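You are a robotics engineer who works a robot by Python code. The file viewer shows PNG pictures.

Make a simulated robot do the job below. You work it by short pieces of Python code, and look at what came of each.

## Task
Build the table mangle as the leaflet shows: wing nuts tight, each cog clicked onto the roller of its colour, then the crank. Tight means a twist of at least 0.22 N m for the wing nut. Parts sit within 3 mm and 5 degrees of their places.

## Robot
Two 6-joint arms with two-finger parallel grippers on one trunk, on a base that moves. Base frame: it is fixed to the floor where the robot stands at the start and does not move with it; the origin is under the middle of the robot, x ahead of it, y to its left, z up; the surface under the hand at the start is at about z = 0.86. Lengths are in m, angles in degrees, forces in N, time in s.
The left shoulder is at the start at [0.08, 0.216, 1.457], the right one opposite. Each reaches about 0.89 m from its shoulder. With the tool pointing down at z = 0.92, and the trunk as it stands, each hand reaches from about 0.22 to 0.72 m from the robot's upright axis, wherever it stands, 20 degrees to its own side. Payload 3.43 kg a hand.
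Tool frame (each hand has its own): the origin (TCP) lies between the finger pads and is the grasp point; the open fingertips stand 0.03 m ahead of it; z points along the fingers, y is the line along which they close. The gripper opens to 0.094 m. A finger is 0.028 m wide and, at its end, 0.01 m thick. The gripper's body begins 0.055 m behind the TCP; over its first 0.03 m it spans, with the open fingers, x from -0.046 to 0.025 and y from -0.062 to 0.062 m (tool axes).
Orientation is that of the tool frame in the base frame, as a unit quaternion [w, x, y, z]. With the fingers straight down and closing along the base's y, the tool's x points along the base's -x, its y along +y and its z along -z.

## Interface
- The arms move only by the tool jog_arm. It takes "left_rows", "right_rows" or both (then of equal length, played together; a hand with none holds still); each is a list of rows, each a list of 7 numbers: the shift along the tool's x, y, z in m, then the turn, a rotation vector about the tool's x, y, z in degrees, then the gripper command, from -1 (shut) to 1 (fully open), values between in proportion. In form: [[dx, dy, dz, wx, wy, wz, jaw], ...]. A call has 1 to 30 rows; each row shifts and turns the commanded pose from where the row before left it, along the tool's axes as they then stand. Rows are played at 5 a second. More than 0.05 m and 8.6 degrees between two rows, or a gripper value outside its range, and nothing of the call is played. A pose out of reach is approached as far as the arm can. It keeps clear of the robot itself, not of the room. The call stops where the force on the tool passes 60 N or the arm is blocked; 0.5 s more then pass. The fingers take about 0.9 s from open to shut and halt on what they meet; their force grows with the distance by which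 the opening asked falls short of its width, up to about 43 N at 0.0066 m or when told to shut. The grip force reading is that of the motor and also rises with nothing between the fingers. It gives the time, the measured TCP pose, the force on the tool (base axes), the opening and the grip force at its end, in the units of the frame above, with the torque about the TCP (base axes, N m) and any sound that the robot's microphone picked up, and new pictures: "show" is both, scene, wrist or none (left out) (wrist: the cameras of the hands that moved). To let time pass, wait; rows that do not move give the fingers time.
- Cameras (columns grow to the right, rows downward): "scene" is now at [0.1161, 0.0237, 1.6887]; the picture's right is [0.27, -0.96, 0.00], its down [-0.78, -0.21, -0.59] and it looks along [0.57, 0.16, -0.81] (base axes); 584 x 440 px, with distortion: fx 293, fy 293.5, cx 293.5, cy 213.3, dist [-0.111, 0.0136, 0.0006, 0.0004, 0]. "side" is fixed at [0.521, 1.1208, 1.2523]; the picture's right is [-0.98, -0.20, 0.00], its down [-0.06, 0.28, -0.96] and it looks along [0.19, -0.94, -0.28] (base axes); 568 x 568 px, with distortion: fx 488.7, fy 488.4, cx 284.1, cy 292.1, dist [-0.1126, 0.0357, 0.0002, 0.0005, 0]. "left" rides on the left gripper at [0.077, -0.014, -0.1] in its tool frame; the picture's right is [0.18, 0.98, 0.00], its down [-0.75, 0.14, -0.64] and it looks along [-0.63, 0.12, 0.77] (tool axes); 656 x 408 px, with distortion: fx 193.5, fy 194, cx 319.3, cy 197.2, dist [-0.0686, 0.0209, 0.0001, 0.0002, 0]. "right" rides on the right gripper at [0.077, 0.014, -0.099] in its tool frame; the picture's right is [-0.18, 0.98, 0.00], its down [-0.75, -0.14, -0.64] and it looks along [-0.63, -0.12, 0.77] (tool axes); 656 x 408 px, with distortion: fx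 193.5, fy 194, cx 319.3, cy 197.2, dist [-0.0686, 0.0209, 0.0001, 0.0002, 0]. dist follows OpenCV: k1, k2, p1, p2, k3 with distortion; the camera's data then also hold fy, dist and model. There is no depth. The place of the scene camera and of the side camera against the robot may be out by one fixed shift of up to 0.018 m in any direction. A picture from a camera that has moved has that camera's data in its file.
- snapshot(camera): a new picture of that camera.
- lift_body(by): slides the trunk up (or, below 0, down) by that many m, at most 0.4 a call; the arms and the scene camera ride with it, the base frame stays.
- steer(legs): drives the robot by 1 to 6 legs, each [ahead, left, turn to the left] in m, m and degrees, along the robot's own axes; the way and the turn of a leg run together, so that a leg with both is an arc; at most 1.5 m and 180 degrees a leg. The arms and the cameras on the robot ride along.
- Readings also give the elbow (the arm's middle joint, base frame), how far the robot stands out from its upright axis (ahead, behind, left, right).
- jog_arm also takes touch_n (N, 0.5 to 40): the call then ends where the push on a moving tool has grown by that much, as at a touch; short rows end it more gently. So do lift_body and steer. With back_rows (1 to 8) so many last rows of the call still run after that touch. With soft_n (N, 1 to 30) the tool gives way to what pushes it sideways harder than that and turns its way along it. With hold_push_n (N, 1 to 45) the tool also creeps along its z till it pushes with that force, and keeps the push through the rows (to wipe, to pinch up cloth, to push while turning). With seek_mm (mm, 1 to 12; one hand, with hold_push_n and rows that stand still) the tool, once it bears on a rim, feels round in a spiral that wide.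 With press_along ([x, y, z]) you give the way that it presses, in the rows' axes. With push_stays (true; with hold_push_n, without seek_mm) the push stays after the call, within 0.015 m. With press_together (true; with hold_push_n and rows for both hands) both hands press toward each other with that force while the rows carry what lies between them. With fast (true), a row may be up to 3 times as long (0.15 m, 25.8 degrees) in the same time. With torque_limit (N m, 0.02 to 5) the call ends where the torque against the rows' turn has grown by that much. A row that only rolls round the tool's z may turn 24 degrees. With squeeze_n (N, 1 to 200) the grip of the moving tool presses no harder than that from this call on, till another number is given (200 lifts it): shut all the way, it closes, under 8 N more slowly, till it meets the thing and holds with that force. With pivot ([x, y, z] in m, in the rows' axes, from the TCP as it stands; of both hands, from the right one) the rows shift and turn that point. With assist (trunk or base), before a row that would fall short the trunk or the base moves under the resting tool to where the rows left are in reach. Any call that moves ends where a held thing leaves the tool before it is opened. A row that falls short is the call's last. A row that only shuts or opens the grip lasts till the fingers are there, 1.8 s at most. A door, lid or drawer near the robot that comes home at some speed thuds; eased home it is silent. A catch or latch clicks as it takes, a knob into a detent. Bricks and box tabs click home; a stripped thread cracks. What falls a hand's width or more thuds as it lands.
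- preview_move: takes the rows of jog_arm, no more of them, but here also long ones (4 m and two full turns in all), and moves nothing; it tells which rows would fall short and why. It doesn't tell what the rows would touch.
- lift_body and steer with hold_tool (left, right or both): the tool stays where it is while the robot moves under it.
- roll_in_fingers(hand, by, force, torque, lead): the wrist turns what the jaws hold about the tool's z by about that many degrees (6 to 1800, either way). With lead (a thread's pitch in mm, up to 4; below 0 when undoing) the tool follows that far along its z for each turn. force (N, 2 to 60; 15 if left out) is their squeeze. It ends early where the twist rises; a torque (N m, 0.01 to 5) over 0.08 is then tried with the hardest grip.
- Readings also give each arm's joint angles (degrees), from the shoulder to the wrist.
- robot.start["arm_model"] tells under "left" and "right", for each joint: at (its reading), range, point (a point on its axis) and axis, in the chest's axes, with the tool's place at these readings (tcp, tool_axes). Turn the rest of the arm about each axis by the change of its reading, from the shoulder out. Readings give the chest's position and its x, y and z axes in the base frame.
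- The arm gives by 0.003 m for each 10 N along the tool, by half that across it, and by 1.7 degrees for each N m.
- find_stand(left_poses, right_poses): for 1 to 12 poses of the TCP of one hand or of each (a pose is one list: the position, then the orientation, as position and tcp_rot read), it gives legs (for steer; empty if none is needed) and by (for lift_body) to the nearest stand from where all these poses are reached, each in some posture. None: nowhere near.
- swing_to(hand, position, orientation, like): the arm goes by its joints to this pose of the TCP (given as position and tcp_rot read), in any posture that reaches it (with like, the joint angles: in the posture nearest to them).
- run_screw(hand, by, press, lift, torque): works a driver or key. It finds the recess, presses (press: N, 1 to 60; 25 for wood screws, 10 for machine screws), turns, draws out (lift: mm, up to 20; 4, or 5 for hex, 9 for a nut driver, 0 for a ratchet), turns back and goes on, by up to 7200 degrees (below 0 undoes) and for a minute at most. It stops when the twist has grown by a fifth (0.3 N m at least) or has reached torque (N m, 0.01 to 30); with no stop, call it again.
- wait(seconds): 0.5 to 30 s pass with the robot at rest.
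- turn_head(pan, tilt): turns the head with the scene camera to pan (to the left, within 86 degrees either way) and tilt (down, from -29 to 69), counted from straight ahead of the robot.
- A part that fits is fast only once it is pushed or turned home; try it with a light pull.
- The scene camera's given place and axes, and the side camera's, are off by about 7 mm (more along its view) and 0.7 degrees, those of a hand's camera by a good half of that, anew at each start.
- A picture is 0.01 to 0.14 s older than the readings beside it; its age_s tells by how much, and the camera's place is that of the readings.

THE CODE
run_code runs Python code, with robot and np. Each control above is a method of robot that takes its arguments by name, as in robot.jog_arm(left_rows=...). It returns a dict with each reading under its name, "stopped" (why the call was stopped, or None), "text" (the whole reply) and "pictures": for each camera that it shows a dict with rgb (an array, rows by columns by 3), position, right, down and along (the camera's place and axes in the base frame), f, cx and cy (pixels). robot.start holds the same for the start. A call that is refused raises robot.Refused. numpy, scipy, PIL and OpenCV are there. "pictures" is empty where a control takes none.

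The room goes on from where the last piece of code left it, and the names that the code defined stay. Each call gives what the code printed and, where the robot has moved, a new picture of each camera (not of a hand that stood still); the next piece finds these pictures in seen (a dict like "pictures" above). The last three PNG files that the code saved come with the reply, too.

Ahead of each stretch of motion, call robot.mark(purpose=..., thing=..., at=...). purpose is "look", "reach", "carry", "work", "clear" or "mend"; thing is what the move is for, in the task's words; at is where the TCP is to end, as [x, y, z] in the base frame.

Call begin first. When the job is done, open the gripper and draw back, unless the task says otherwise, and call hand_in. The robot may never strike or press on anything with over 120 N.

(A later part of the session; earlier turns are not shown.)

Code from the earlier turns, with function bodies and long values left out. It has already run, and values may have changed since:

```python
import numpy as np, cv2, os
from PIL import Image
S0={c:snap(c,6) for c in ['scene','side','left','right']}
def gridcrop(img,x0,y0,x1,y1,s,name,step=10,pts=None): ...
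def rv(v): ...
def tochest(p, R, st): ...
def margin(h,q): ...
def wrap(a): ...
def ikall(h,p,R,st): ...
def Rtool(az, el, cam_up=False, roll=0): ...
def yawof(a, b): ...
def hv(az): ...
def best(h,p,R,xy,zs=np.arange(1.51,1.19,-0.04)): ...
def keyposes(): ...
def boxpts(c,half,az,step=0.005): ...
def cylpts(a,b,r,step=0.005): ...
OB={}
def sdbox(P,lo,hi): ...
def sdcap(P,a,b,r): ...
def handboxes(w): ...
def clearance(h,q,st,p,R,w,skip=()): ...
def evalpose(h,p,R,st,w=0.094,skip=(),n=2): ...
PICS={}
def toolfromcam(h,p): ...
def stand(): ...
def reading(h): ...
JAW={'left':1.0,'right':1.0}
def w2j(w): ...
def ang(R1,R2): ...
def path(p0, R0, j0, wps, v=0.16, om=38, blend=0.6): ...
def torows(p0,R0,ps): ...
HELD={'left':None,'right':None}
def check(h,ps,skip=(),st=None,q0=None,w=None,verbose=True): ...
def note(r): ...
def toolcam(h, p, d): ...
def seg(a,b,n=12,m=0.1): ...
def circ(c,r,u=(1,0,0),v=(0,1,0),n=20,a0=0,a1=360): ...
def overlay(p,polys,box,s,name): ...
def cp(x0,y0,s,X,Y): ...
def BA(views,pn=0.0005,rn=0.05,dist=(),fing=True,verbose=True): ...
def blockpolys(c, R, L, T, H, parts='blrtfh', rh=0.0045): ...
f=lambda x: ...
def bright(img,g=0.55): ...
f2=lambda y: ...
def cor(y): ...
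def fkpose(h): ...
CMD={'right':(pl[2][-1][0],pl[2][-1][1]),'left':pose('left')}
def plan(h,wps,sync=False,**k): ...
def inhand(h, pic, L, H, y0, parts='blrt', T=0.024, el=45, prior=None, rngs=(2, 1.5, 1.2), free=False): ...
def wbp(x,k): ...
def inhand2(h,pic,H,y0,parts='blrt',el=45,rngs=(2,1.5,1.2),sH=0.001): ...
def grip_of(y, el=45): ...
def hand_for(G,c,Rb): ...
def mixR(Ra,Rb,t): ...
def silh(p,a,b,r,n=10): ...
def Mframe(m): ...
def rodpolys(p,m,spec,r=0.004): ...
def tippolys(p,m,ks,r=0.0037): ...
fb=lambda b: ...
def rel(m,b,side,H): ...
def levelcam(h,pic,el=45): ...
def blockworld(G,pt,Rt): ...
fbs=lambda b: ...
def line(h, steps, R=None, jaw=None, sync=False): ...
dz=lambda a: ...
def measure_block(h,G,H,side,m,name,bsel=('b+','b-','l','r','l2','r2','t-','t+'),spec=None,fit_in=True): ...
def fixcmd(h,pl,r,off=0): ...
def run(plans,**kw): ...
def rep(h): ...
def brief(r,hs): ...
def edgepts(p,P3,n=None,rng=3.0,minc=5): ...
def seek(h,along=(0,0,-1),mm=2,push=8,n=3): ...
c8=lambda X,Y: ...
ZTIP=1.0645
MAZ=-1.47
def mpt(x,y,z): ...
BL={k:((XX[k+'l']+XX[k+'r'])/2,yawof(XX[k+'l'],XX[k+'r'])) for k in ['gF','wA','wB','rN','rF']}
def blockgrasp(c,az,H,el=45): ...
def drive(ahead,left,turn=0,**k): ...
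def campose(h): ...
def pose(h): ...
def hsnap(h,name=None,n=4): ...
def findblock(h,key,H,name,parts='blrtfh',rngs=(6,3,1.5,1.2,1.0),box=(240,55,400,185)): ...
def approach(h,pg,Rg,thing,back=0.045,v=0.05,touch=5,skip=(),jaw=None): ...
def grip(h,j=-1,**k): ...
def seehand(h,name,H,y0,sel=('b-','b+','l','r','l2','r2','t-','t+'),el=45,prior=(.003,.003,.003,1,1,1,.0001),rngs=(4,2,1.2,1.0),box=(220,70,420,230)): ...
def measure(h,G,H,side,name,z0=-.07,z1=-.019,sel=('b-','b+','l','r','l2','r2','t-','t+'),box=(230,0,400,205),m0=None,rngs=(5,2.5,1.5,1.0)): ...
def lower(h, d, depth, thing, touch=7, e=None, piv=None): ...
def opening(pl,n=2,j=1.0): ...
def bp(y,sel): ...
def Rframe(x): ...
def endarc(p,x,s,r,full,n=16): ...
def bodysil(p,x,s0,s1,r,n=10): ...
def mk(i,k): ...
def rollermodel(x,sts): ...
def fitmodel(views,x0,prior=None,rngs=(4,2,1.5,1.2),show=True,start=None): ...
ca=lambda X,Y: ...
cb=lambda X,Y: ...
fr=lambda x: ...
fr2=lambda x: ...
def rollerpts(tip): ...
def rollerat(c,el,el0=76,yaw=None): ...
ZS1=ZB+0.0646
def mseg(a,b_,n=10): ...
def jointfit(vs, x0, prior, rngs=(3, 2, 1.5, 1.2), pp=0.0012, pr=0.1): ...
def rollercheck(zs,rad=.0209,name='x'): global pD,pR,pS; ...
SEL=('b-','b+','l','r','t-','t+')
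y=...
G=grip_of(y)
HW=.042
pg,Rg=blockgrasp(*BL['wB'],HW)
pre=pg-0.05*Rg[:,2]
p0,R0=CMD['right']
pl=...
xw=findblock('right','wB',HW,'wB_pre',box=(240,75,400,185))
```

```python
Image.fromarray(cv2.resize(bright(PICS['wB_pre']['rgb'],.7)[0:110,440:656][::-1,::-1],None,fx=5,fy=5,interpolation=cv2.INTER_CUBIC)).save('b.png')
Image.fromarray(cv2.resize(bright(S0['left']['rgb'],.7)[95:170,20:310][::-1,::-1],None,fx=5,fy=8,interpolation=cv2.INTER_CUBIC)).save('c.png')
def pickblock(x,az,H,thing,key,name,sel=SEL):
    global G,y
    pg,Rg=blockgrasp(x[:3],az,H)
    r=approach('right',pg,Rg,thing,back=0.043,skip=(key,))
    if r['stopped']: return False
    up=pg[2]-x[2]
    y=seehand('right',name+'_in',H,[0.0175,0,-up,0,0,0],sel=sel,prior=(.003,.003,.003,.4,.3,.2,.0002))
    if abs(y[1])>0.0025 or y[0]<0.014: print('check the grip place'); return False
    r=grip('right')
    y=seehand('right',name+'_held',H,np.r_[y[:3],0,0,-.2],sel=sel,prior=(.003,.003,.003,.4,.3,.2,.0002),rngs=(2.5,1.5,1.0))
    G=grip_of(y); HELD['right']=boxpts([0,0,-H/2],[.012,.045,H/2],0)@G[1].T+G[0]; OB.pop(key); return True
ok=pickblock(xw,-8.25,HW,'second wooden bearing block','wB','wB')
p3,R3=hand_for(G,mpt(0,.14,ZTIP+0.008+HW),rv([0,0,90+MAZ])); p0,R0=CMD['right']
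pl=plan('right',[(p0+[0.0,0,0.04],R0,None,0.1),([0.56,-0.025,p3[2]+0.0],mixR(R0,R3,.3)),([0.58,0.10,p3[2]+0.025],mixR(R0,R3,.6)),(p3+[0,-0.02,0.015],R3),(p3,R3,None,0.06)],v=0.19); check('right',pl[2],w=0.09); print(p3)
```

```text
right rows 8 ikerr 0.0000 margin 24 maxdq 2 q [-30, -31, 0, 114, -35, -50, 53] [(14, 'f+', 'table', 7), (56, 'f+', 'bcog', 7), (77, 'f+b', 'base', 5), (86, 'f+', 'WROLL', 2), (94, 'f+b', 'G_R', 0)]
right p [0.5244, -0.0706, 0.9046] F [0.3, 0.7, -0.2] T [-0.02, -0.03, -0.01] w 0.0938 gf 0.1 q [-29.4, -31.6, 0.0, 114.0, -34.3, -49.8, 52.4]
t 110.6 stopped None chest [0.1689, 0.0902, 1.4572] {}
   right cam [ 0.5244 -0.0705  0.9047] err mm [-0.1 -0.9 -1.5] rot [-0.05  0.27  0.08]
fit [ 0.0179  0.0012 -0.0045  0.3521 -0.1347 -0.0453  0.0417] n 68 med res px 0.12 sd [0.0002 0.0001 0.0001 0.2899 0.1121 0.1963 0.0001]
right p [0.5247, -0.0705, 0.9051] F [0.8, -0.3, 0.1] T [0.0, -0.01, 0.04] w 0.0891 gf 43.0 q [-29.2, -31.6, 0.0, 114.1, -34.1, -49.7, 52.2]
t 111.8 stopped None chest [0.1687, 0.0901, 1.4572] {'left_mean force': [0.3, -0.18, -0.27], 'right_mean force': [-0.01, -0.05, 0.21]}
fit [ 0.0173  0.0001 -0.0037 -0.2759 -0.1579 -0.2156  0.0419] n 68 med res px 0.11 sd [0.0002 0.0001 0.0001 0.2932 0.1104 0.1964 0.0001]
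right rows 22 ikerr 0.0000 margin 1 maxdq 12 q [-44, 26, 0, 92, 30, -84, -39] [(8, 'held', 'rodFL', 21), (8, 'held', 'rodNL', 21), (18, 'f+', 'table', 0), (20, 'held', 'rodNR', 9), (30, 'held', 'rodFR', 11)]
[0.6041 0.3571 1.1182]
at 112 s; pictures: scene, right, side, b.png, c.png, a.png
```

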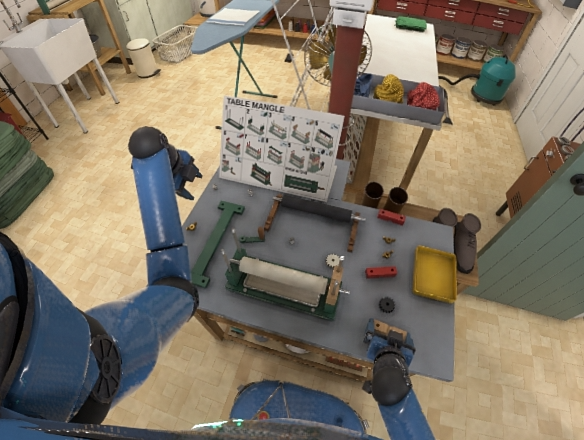

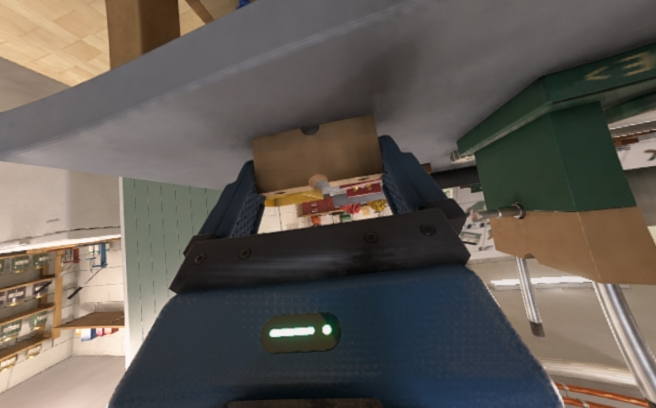

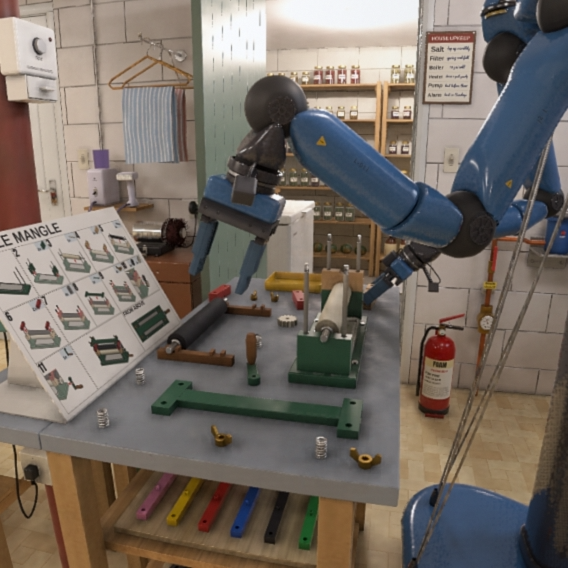

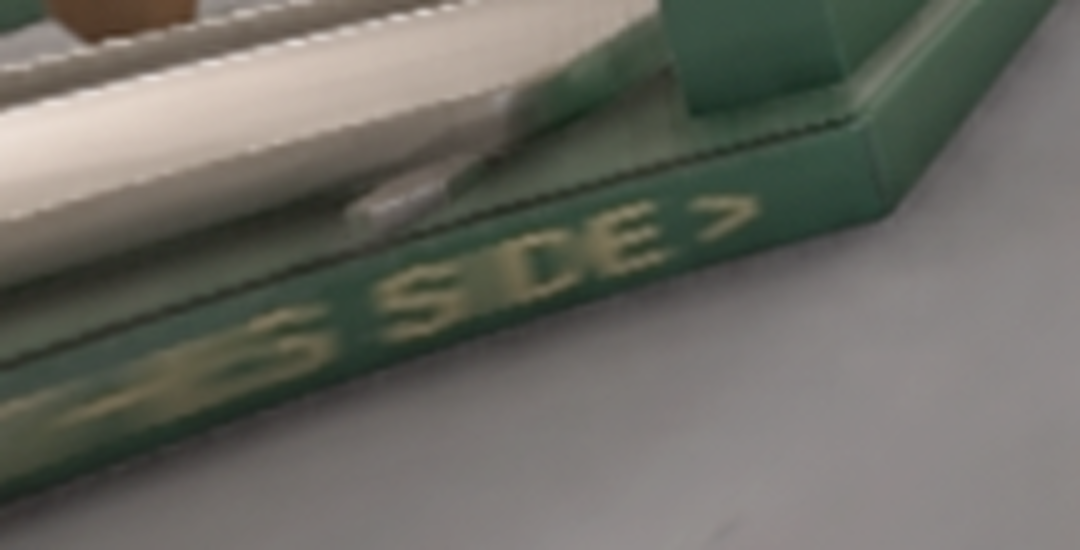

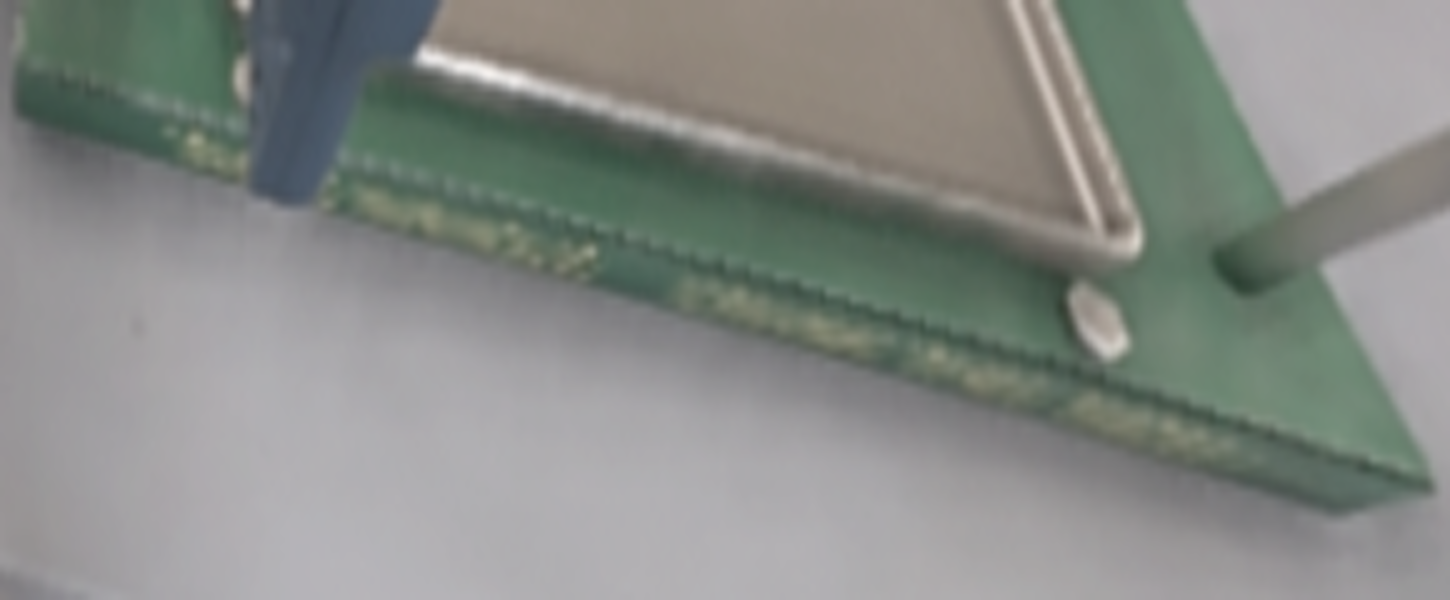

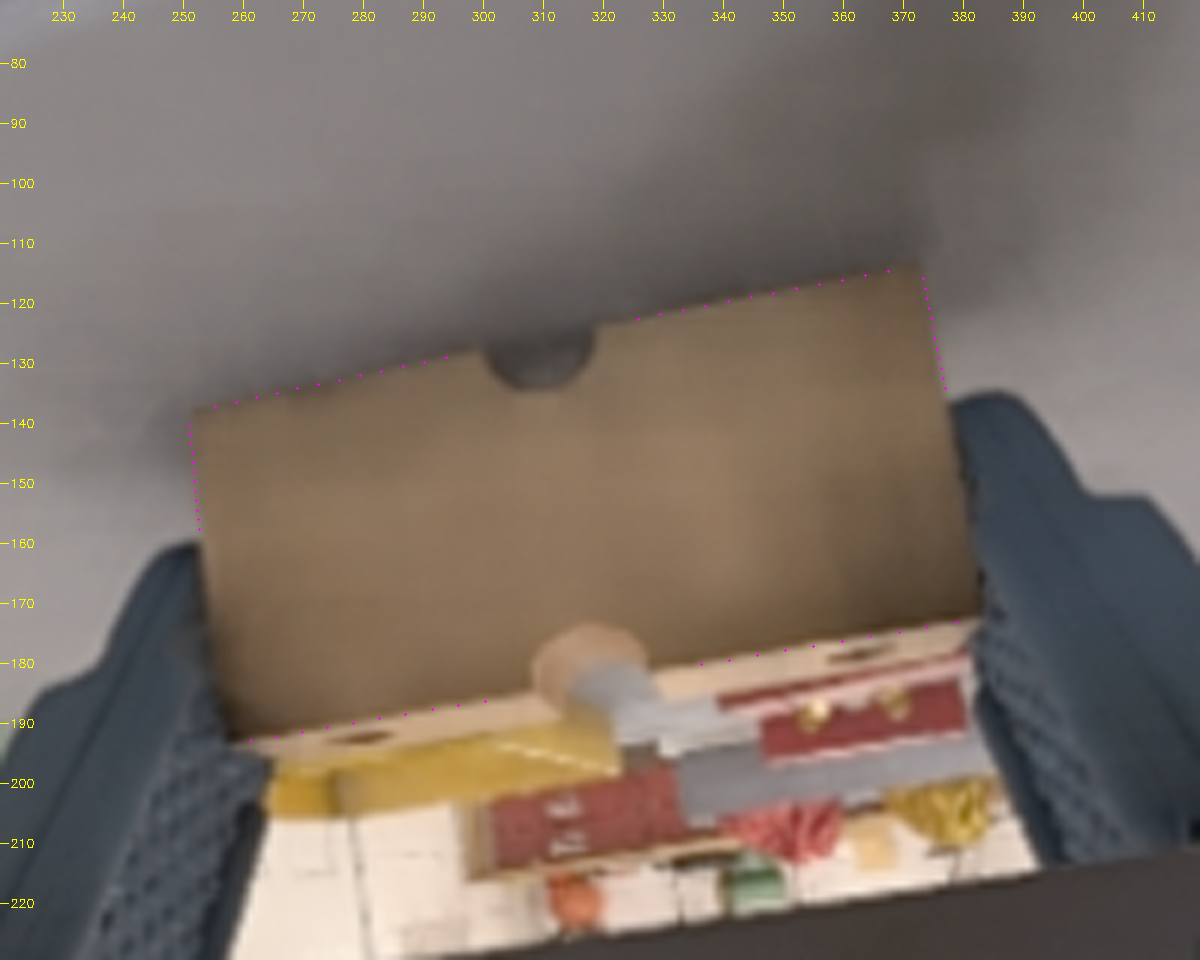

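```python
pl=plan('right',[(p0+[0.003,0,0.04],R0,None,0.1),([0.595,-0.03,p3[2]+0.005],mixR(R0,R3,.35)),([0.60,0.10,p3[2]+0.027],mixR(R0,R3,.62)),(p3+[0,-0.02,0.015],R3),(p3,R3,None,0.06)],v=0.19); check('right',pl[2],w=0.09)
robot.mark(purpose='carry',thing='second wooden bearing block',at=p3.tolist())
r=run({'right':pl})
m2,d,e,d2,e2=measure('right',G,HW,1,'wB_over',sel=SEL)
```

```text
right rows 22 ikerr 0.0000 margin 5 maxdq 14 q [-44, 26, 0, 92, 30, -84, -39] [(8, 'held', 'rodFL', 21), (8, 'held', 'rodNL', 21), (18, 'f+', 'table', 0), (28, 'held', 'rodNR', 10), (31, 'held', 'rodFR', 10)]
right p [0.6035, 0.3567, 1.1165] F [0.4, -0.1, -1.5] T [0.0, -0.02, 0.01] w 0.0891 gf 43.2 q [-43.6, 25.7, 0.0, 92.3, 30.3, -84.1, -38.7]
t 116.4 stopped None chest [0.1689, 0.0903, 1.4572] {}
   right cam [0.6037 0.3573 1.1173] err mm [-0.4  0.2 -0.9] rot [-0.07  0.26  0.  ]
fit [ 0.5996  0.2356  1.0645 -1.4687 -0.0103 -0.0333] n 51 med res px 0.18 sd [0.0001 0.0002 0.0003 0.0499 0.0794 0.0697]
stored grip: block bottom - rod tips (mangle frame) mm [ 0.56 -1.06  7.06] rot [-0.07  0.29  0.  ]
refit: block bottom - rod tips (mangle frame) mm [ 0.73 -0.81  6.79] rot [-0.2   0.23  0.26]
at 116 s; pictures: scene, right, side, a.png
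```

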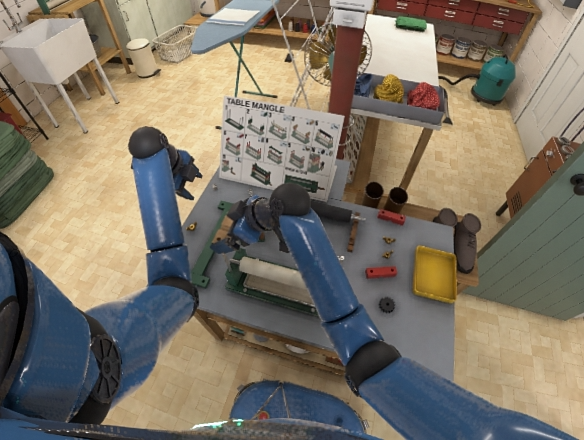

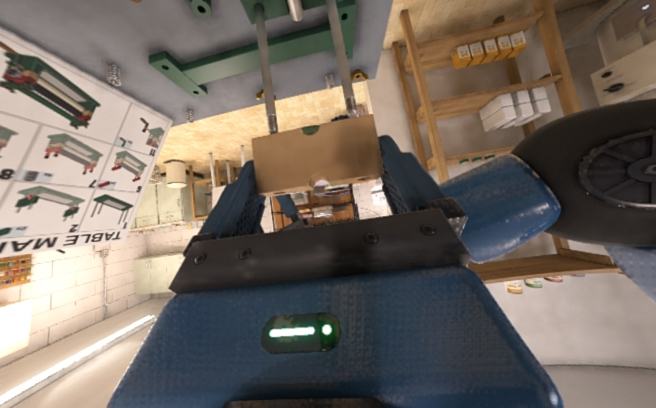

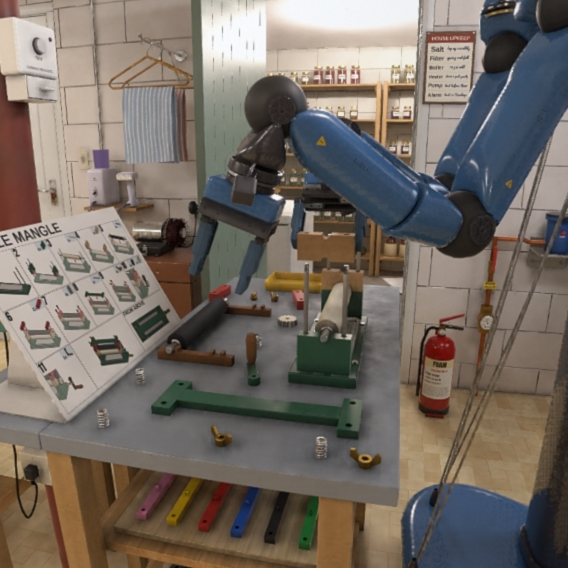

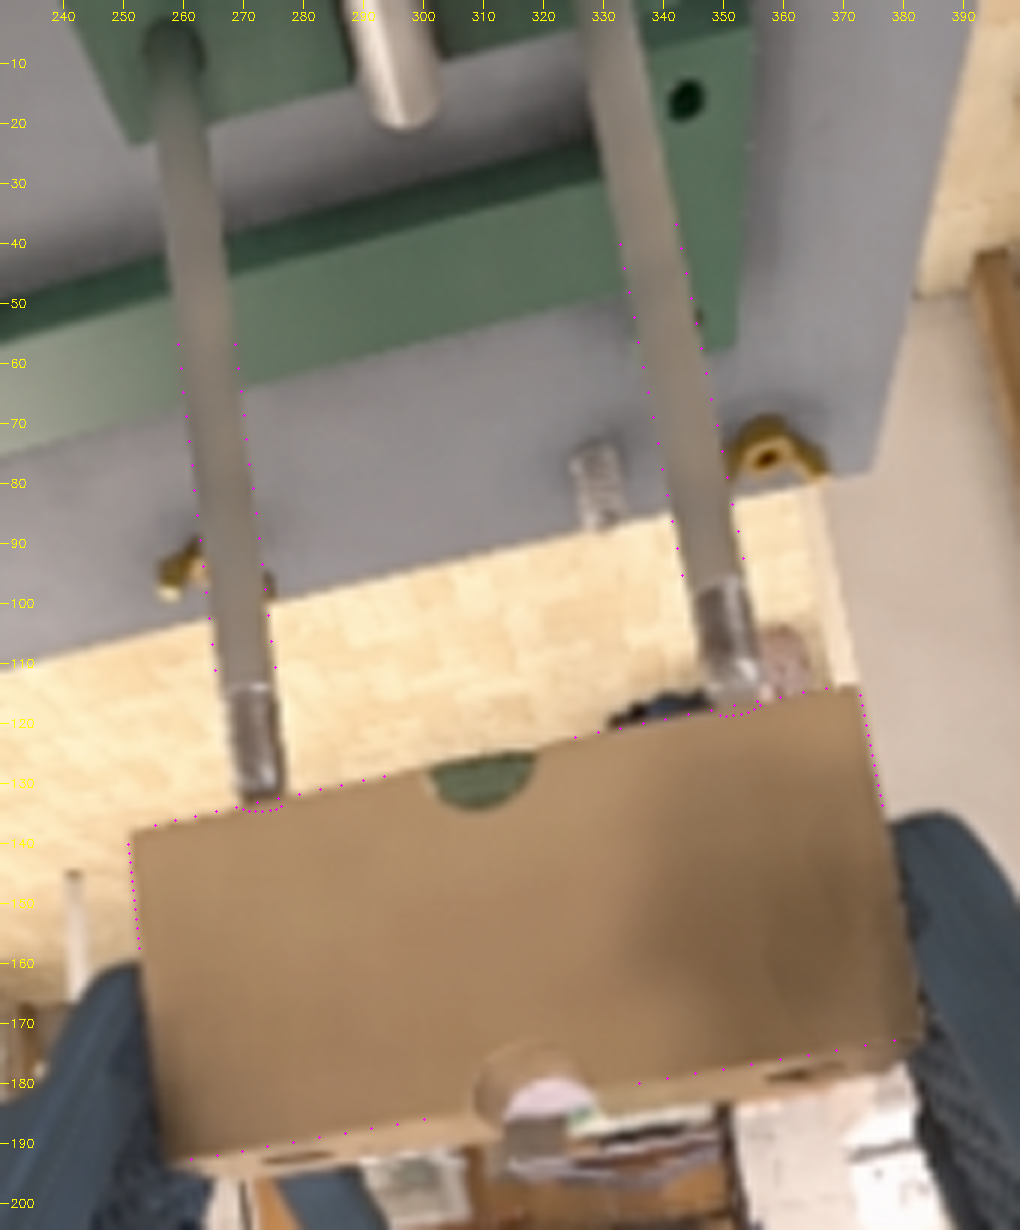

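```python
r=lower('right',np.array([.00065,-.0007,.007]),0.1204,'second wooden bearing block',touch=6)
```

```text
right p [0.6026, 0.3582, 1.0954] F [-0.7, 0.2, 0.1] T [-0.04, 0.03, 0.04] w 0.0891 gf 43.2 q [-43.8, 24.3, 0.0, 90.5, 30.5, -80.9, -40.4]
t 119.3 stopped stopped in row 12 (right hand): the force on the tool changed by as much as was asked; the commanded pose now lies on the row's line, as far along as the tool got chest [0.1693, 0.0905, 1.4571] {}
   right cam [0.6025 0.3579 1.096 ] err mm [-0.9  0.2  0. ] rot [ 0.2  -0.01  0.05]
below tips mm 14.3 of 120.39999999999999
at 119 s; pictures: scene, right, side
```

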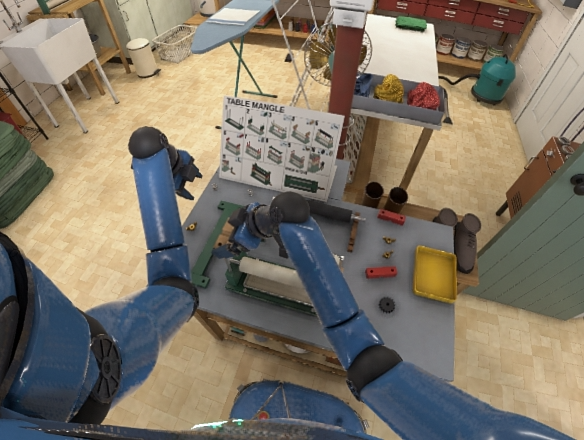

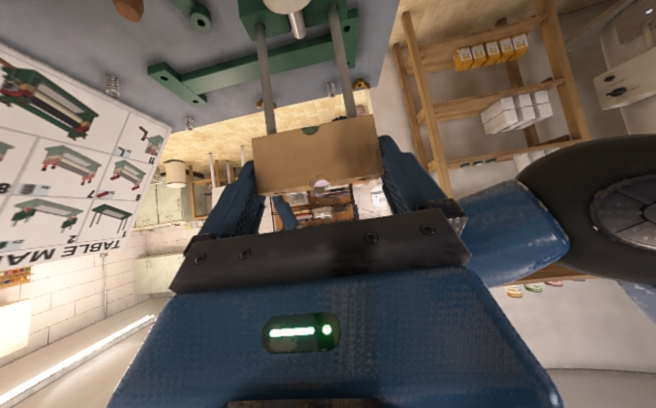

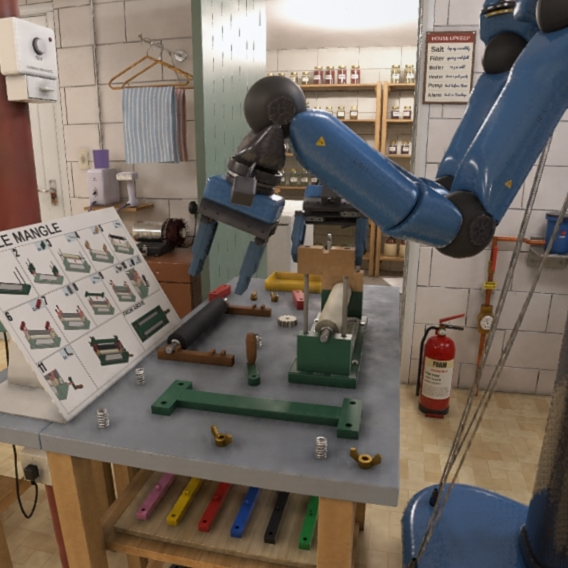

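```python
m2,d,e,d2,e2=measure('right',G,HW,1,'wB_t1',sel=SEL,z0=-.09,z1=-.024,rngs=(2.5,1.5,1))
```

```text
fit [ 0.5996  0.2347  1.0645 -1.4685 -0.0237 -0.0378] n 53 med res px 0.14 sd [0.0001 0.0002 0.0003 0.0499 0.0787 0.0632]
stored grip: block bottom - rod tips (mangle frame) mm [ -0.38   0.71 -14.15] rot [0.23 0.04 0.05]
refit: block bottom - rod tips (mangle frame) mm [ -0.15   1.12 -14.45] rot [ 0.3  -0.07  0.2 ]
at 119 s; pictures: a.png
```

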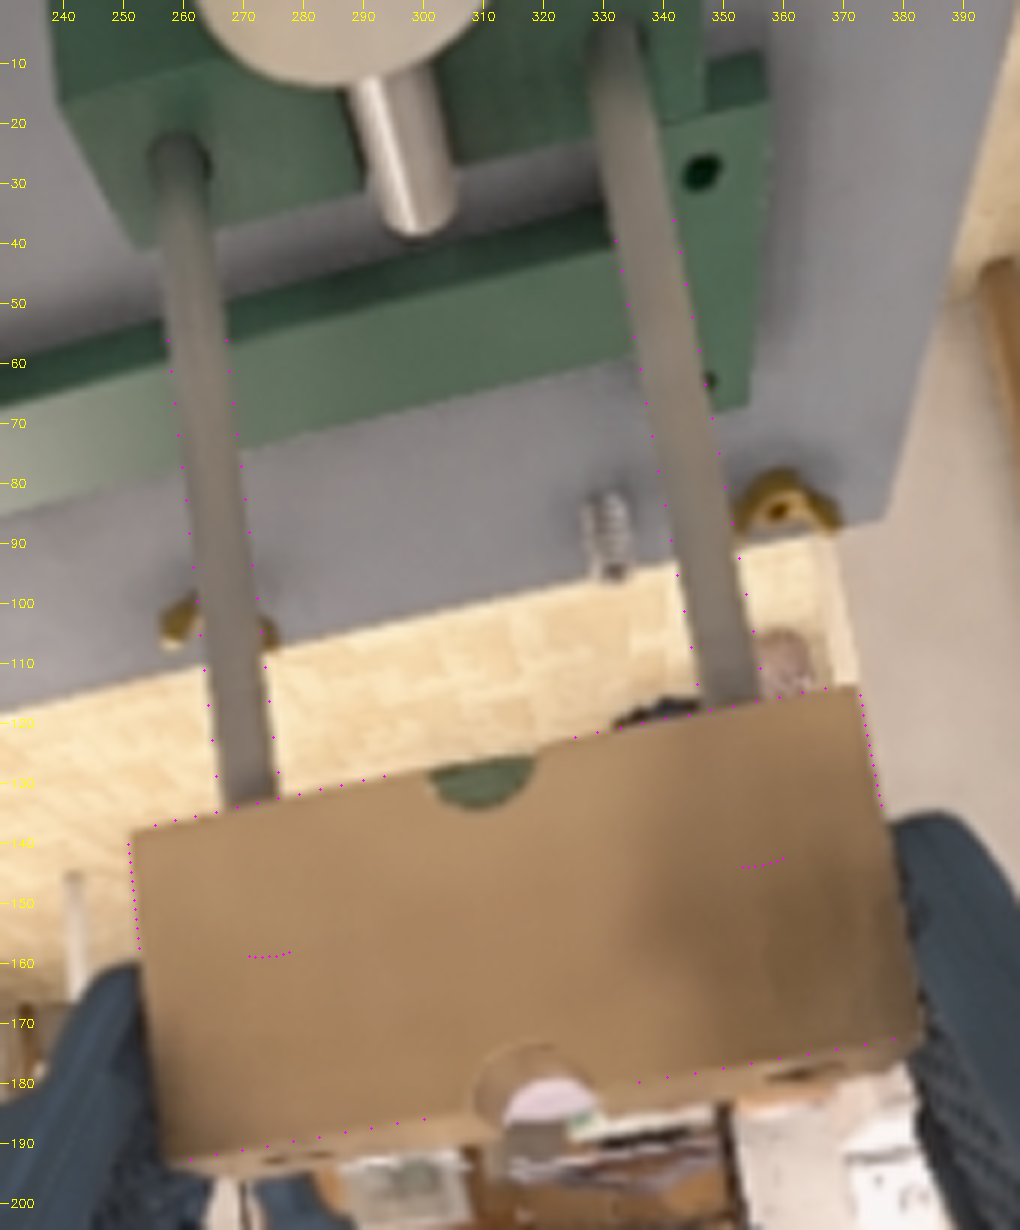

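```python
def resume(h,d,depth,thing,touch=6):
    w=rv([0,0,MAZ])@np.array([-d[0],-d[1],0]); rest=depth+d[2]-0.007
    n=int(np.ceil((rest-.008)/.016)); st=[w*.6+dz(.0004),w*.4,dz(-.0014),dz(-.002),dz(-.004)]+[dz(-(rest-.008)/n)]*n+[dz(-.003)]*6
    pl=line(h,st); robot.mark(purpose='carry',thing=thing,at=(pl[2][-1][0]+dz(.01)).tolist()); z0=pose(h)[0][2]
    r=run({h:pl},touch_n=touch); print('below tips mm',round((z0-pose(h)[0][2]-d[2])*1000,1),'of',depth*1000); return r
r=resume('right',np.array([-.00025,.0009,-.0143]),0.1204,'second wooden bearing block')
```

```text
right p [0.6029, 0.3562, 0.9893] F [2.7, 0.9, -0.8] T [-0.01, -0.04, 0.0] w 0.0891 gf 43.4 q [-43.8, 21.2, 0.0, 76.1, 33.2, -65.9, -50.0]
t 125.5 stopped stopped in row 16 (right hand): the force on the tool changed by as much as was asked; the commanded pose now lies on the row's line, as far along as the tool got chest [0.1694, 0.0906, 1.4571] {}
   right cam [0.6028 0.3567 0.9904] err mm [-0.8 -0.1  0. ] rot [ 0.29 -0.09 -0.15]
below tips mm 119.9 of 120.39999999999999
at 126 s; pictures: scene, right, side
```

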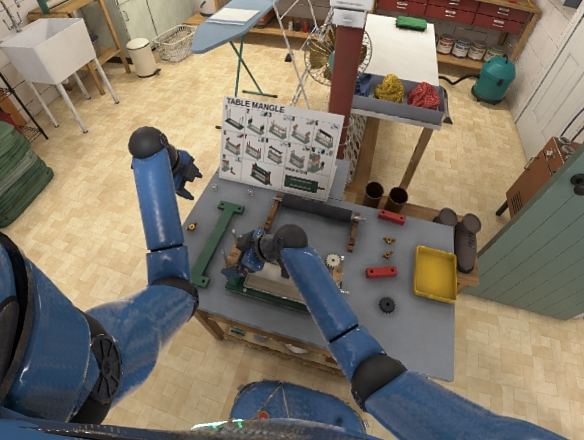

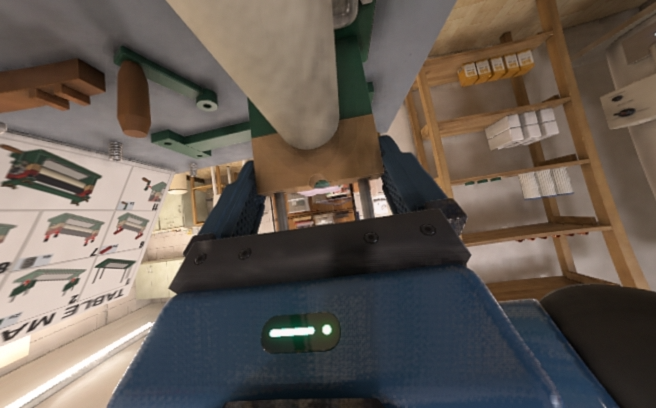

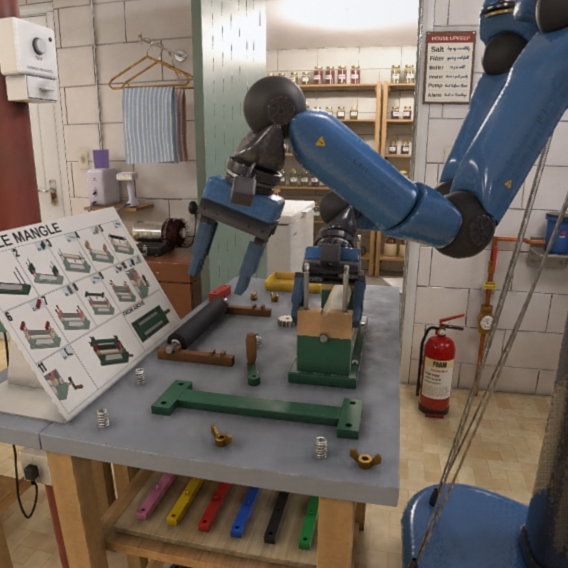

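```python
hsnap('right','wB_seat'); HELD['right']=None
OB['W_L']=boxpts(mpt(0,.14,ZS1+.021),[.045,.012,.021],MAZ); ZS2=ZS1+.042
def blockgrasp(c,az,H,el=45):
    up=max(0.005,0.035-H)
    return np.r_[c[:2],c[2]+up]-(0.0175 if H>.03 else 0.0135)*hv(az),Rtool(az,el)
HR=.023
pg,Rg=blockgrasp(*BL['rN'],HR); pre=pg-0.06*Rg[:,2]; p0,R0=CMD['right']
JAW['right']=1.0
pl=opening(plan('right',[(p0-0.045*R0[:,2],R0,None,0.08),([0.635,0.25,1.11],mixR(R0,Rg,.3)),([0.69,0.06,1.125],mixR(R0,Rg,.75)),([0.665,-0.05,1.05],Rg),(pre,Rg,None,0.12)],v=0.2)); check('right',pl[2],skip=('W_L',)); check('right',pl[2][6:]); print(pre, evalpose('right',pg,Rg,stand(),skip=('rN',),n=5))
```

```text
right rows 24 ikerr 0.0000 margin 22 maxdq 7 q [-6, -13, 0, 107, 10, -50, -15] [(11, 'f+', 'rodNL', 0), (11, 'f-', 'rodFL', 0), (15, 'f-', 'G_L', 0), (30, 'f+', 'rodFR', 14), (33, 'fore', 'rodNR', 4)]
right rows 18 ikerr 0.0000 margin 22 maxdq 17 q [-6, -13, 0, 107, 10, -50, -15] [(28, 'f+', 'rodNL', 0), (30, 'f+', 'rodFR', 8), (39, 'cam', 'rodNR', 2), (39, 'f-', 'tray', 17), (42, 'f-', 'rN', 17)]
[ 0.6616 -0.0541  0.9385] ([-7, -6, 0, 93, 10, -43, -14], 54, [(4, 'f+', 'table'), (4, 'f-', 'table'), (24, 'f+b', 'table'), (24, 'f-b', 'table'), (28, 'f-', 'R1')])
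at 126 s; pictures: none, as the robot has not moved
```

```python
robot.mark(purpose='reach',thing='red cap',at=pre.tolist())
r=run({'right':pl})
xw=findblock('right','rN',HR,'rN_pre',box=(240,85,400,185))
```

```text
right p [0.6616, -0.0549, 0.9388] F [0.0, 0.7, 0.0] T [0.01, 0.0, 0.01] w 0.0938 gf 0.0 q [-5.5, -12.7, 0.0, 107.5, 10.6, -50.9, -15.1]
t 131.1 stopped None chest [0.169, 0.0902, 1.4572] {}
   right cam [ 0.6617 -0.0546  0.9396] err mm [ 0.1 -0.6  1.1] rot [-0.07  0.11  0.13]
fit [ 0.7165 -0.0383  0.8824 18.1337 -0.1632  0.0626  0.0234] n 96 med res px 0.09 sd [0.0002 0.0001 0.0001 0.4545 0.2009 0.1828 0.0001]
moved from estimate mm [ 1.4 -0.7 -1.7] 0.97
at 131 s; pictures: scene, right, side, a.png
```

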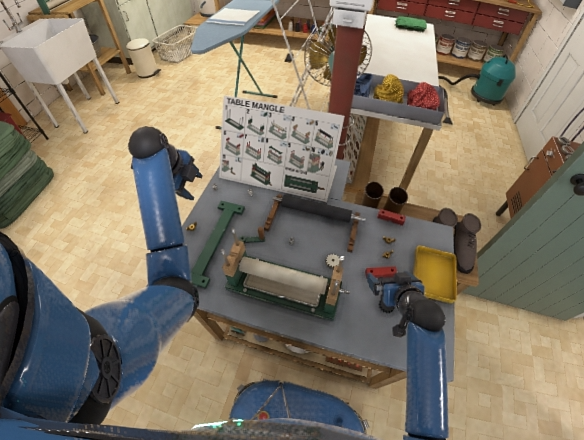

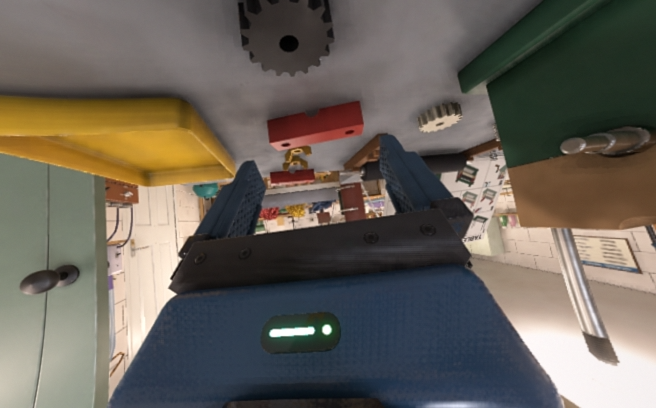

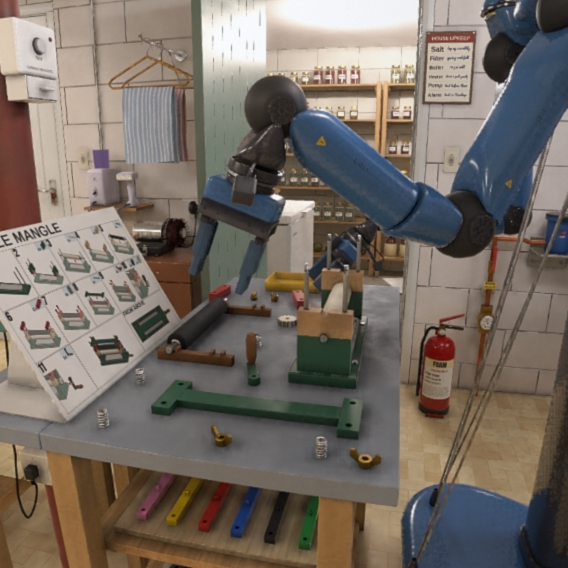

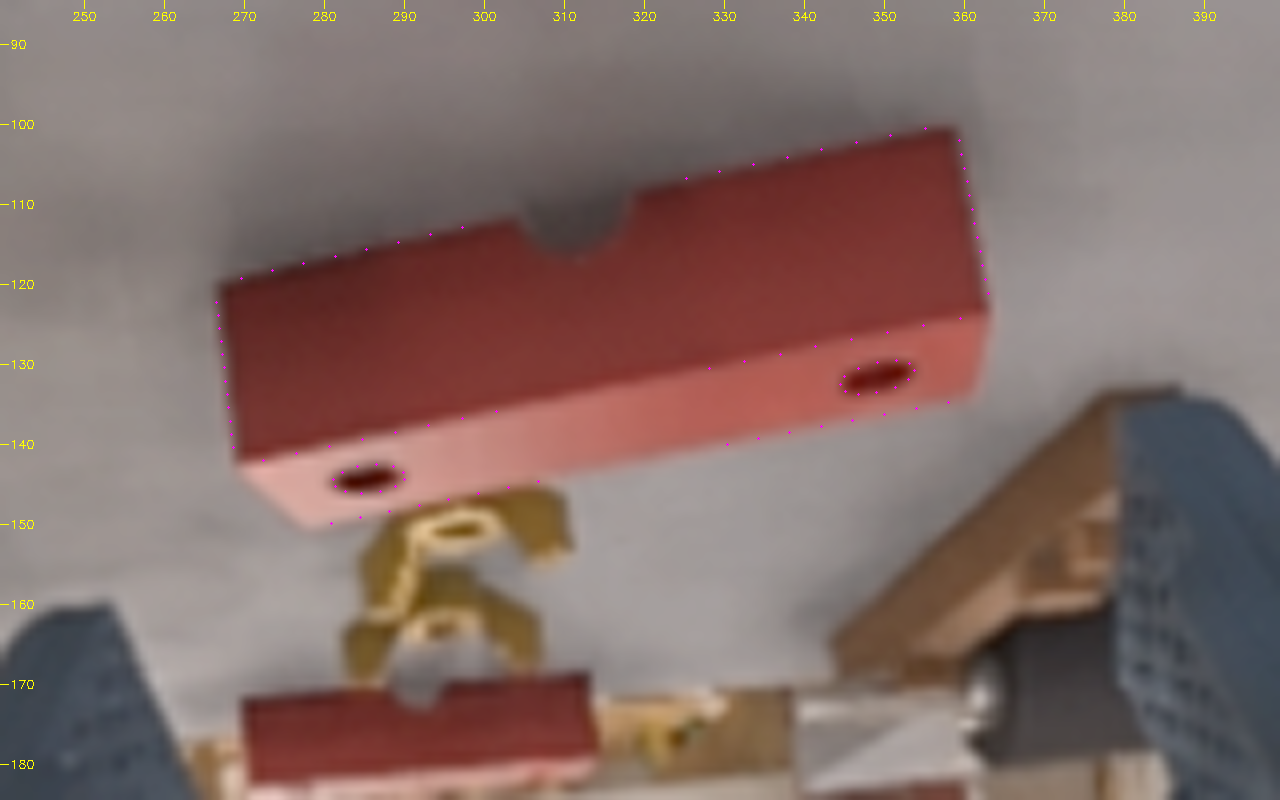

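```python
def blockgrasp(c,az,H,el=45):
    up=max(0.005,0.035-H)
    return np.r_[c[:2],c[2]+up]-0.0175*hv(az),Rtool(az,el)
HR=.0237
ok=pickblock(xw,17.8,HR,'red cap','rN','rN',sel=('b-','b+','l','r','t-','t+','h+','h-'))
gridcrop(bright(PICS['rN_pre']['rgb'],.7),225,0,345,85,10,'b.png')
gridcrop(bright(PICS['rN_pre']['rgb'],.7),545,110,656,175,12,'c.png')
```

```text
right rows 9 ikerr 0.0000 margin 40 maxdq 2 q [-7, -6, 0, 93, 11, -43, -16] [(2, 'f+', 'table', 8), (27, 'f-b', 'tray', 7), (30, 'f-', 'R1', 8), (55, 'f+b', 'WROLL', 0), (58, 'f-b', 'bcog', 2)]
right p [0.7009, -0.0442, 0.894] F [-0.5, -0.4, -0.5] T [0.01, 0.05, 0.0] w 0.0938 gf 0.1 q [-6.5, -5.9, 0.0, 93.0, 11.5, -43.3, -16.4]
t 134.1 stopped None chest [0.169, 0.0902, 1.4572] {}
   right cam [ 0.7003 -0.0435  0.8942] err mm [0.5 0.1 0.6] rot [-0.13  0.11  0.06]
fit [ 0.0189 -0.     -0.0112  0.3222 -0.0471 -0.0984  0.0237] n 92 med res px 0.11 sd [0.0002 0.0001 0.0001 0.3195 0.1027 0.17   0.0001]
right p [0.7011, -0.0442, 0.8937] F [-1.2, 0.7, 1.3] T [0.09, 0.04, 0.03] w 0.0891 gf 43.0 q [-6.6, -5.8, 0.0, 92.9, 11.4, -43.3, -16.3]
t 135.3 stopped None chest [0.1688, 0.0902, 1.4572] {'left_mean force': [0.09, 0.03, -0.14], 'right_mean force': [-0.04, -0.23, 0.42]}
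fit [ 0.0184 -0.     -0.0106  0.2961 -0.0381 -0.2798  0.0237] n 92 med res px 0.08 sd [0.0002 0.0001 0.0001 0.3197 0.1028 0.1699 0.0001]
at 135 s; pictures: scene, right, side, a.png, b.png, c.png
```

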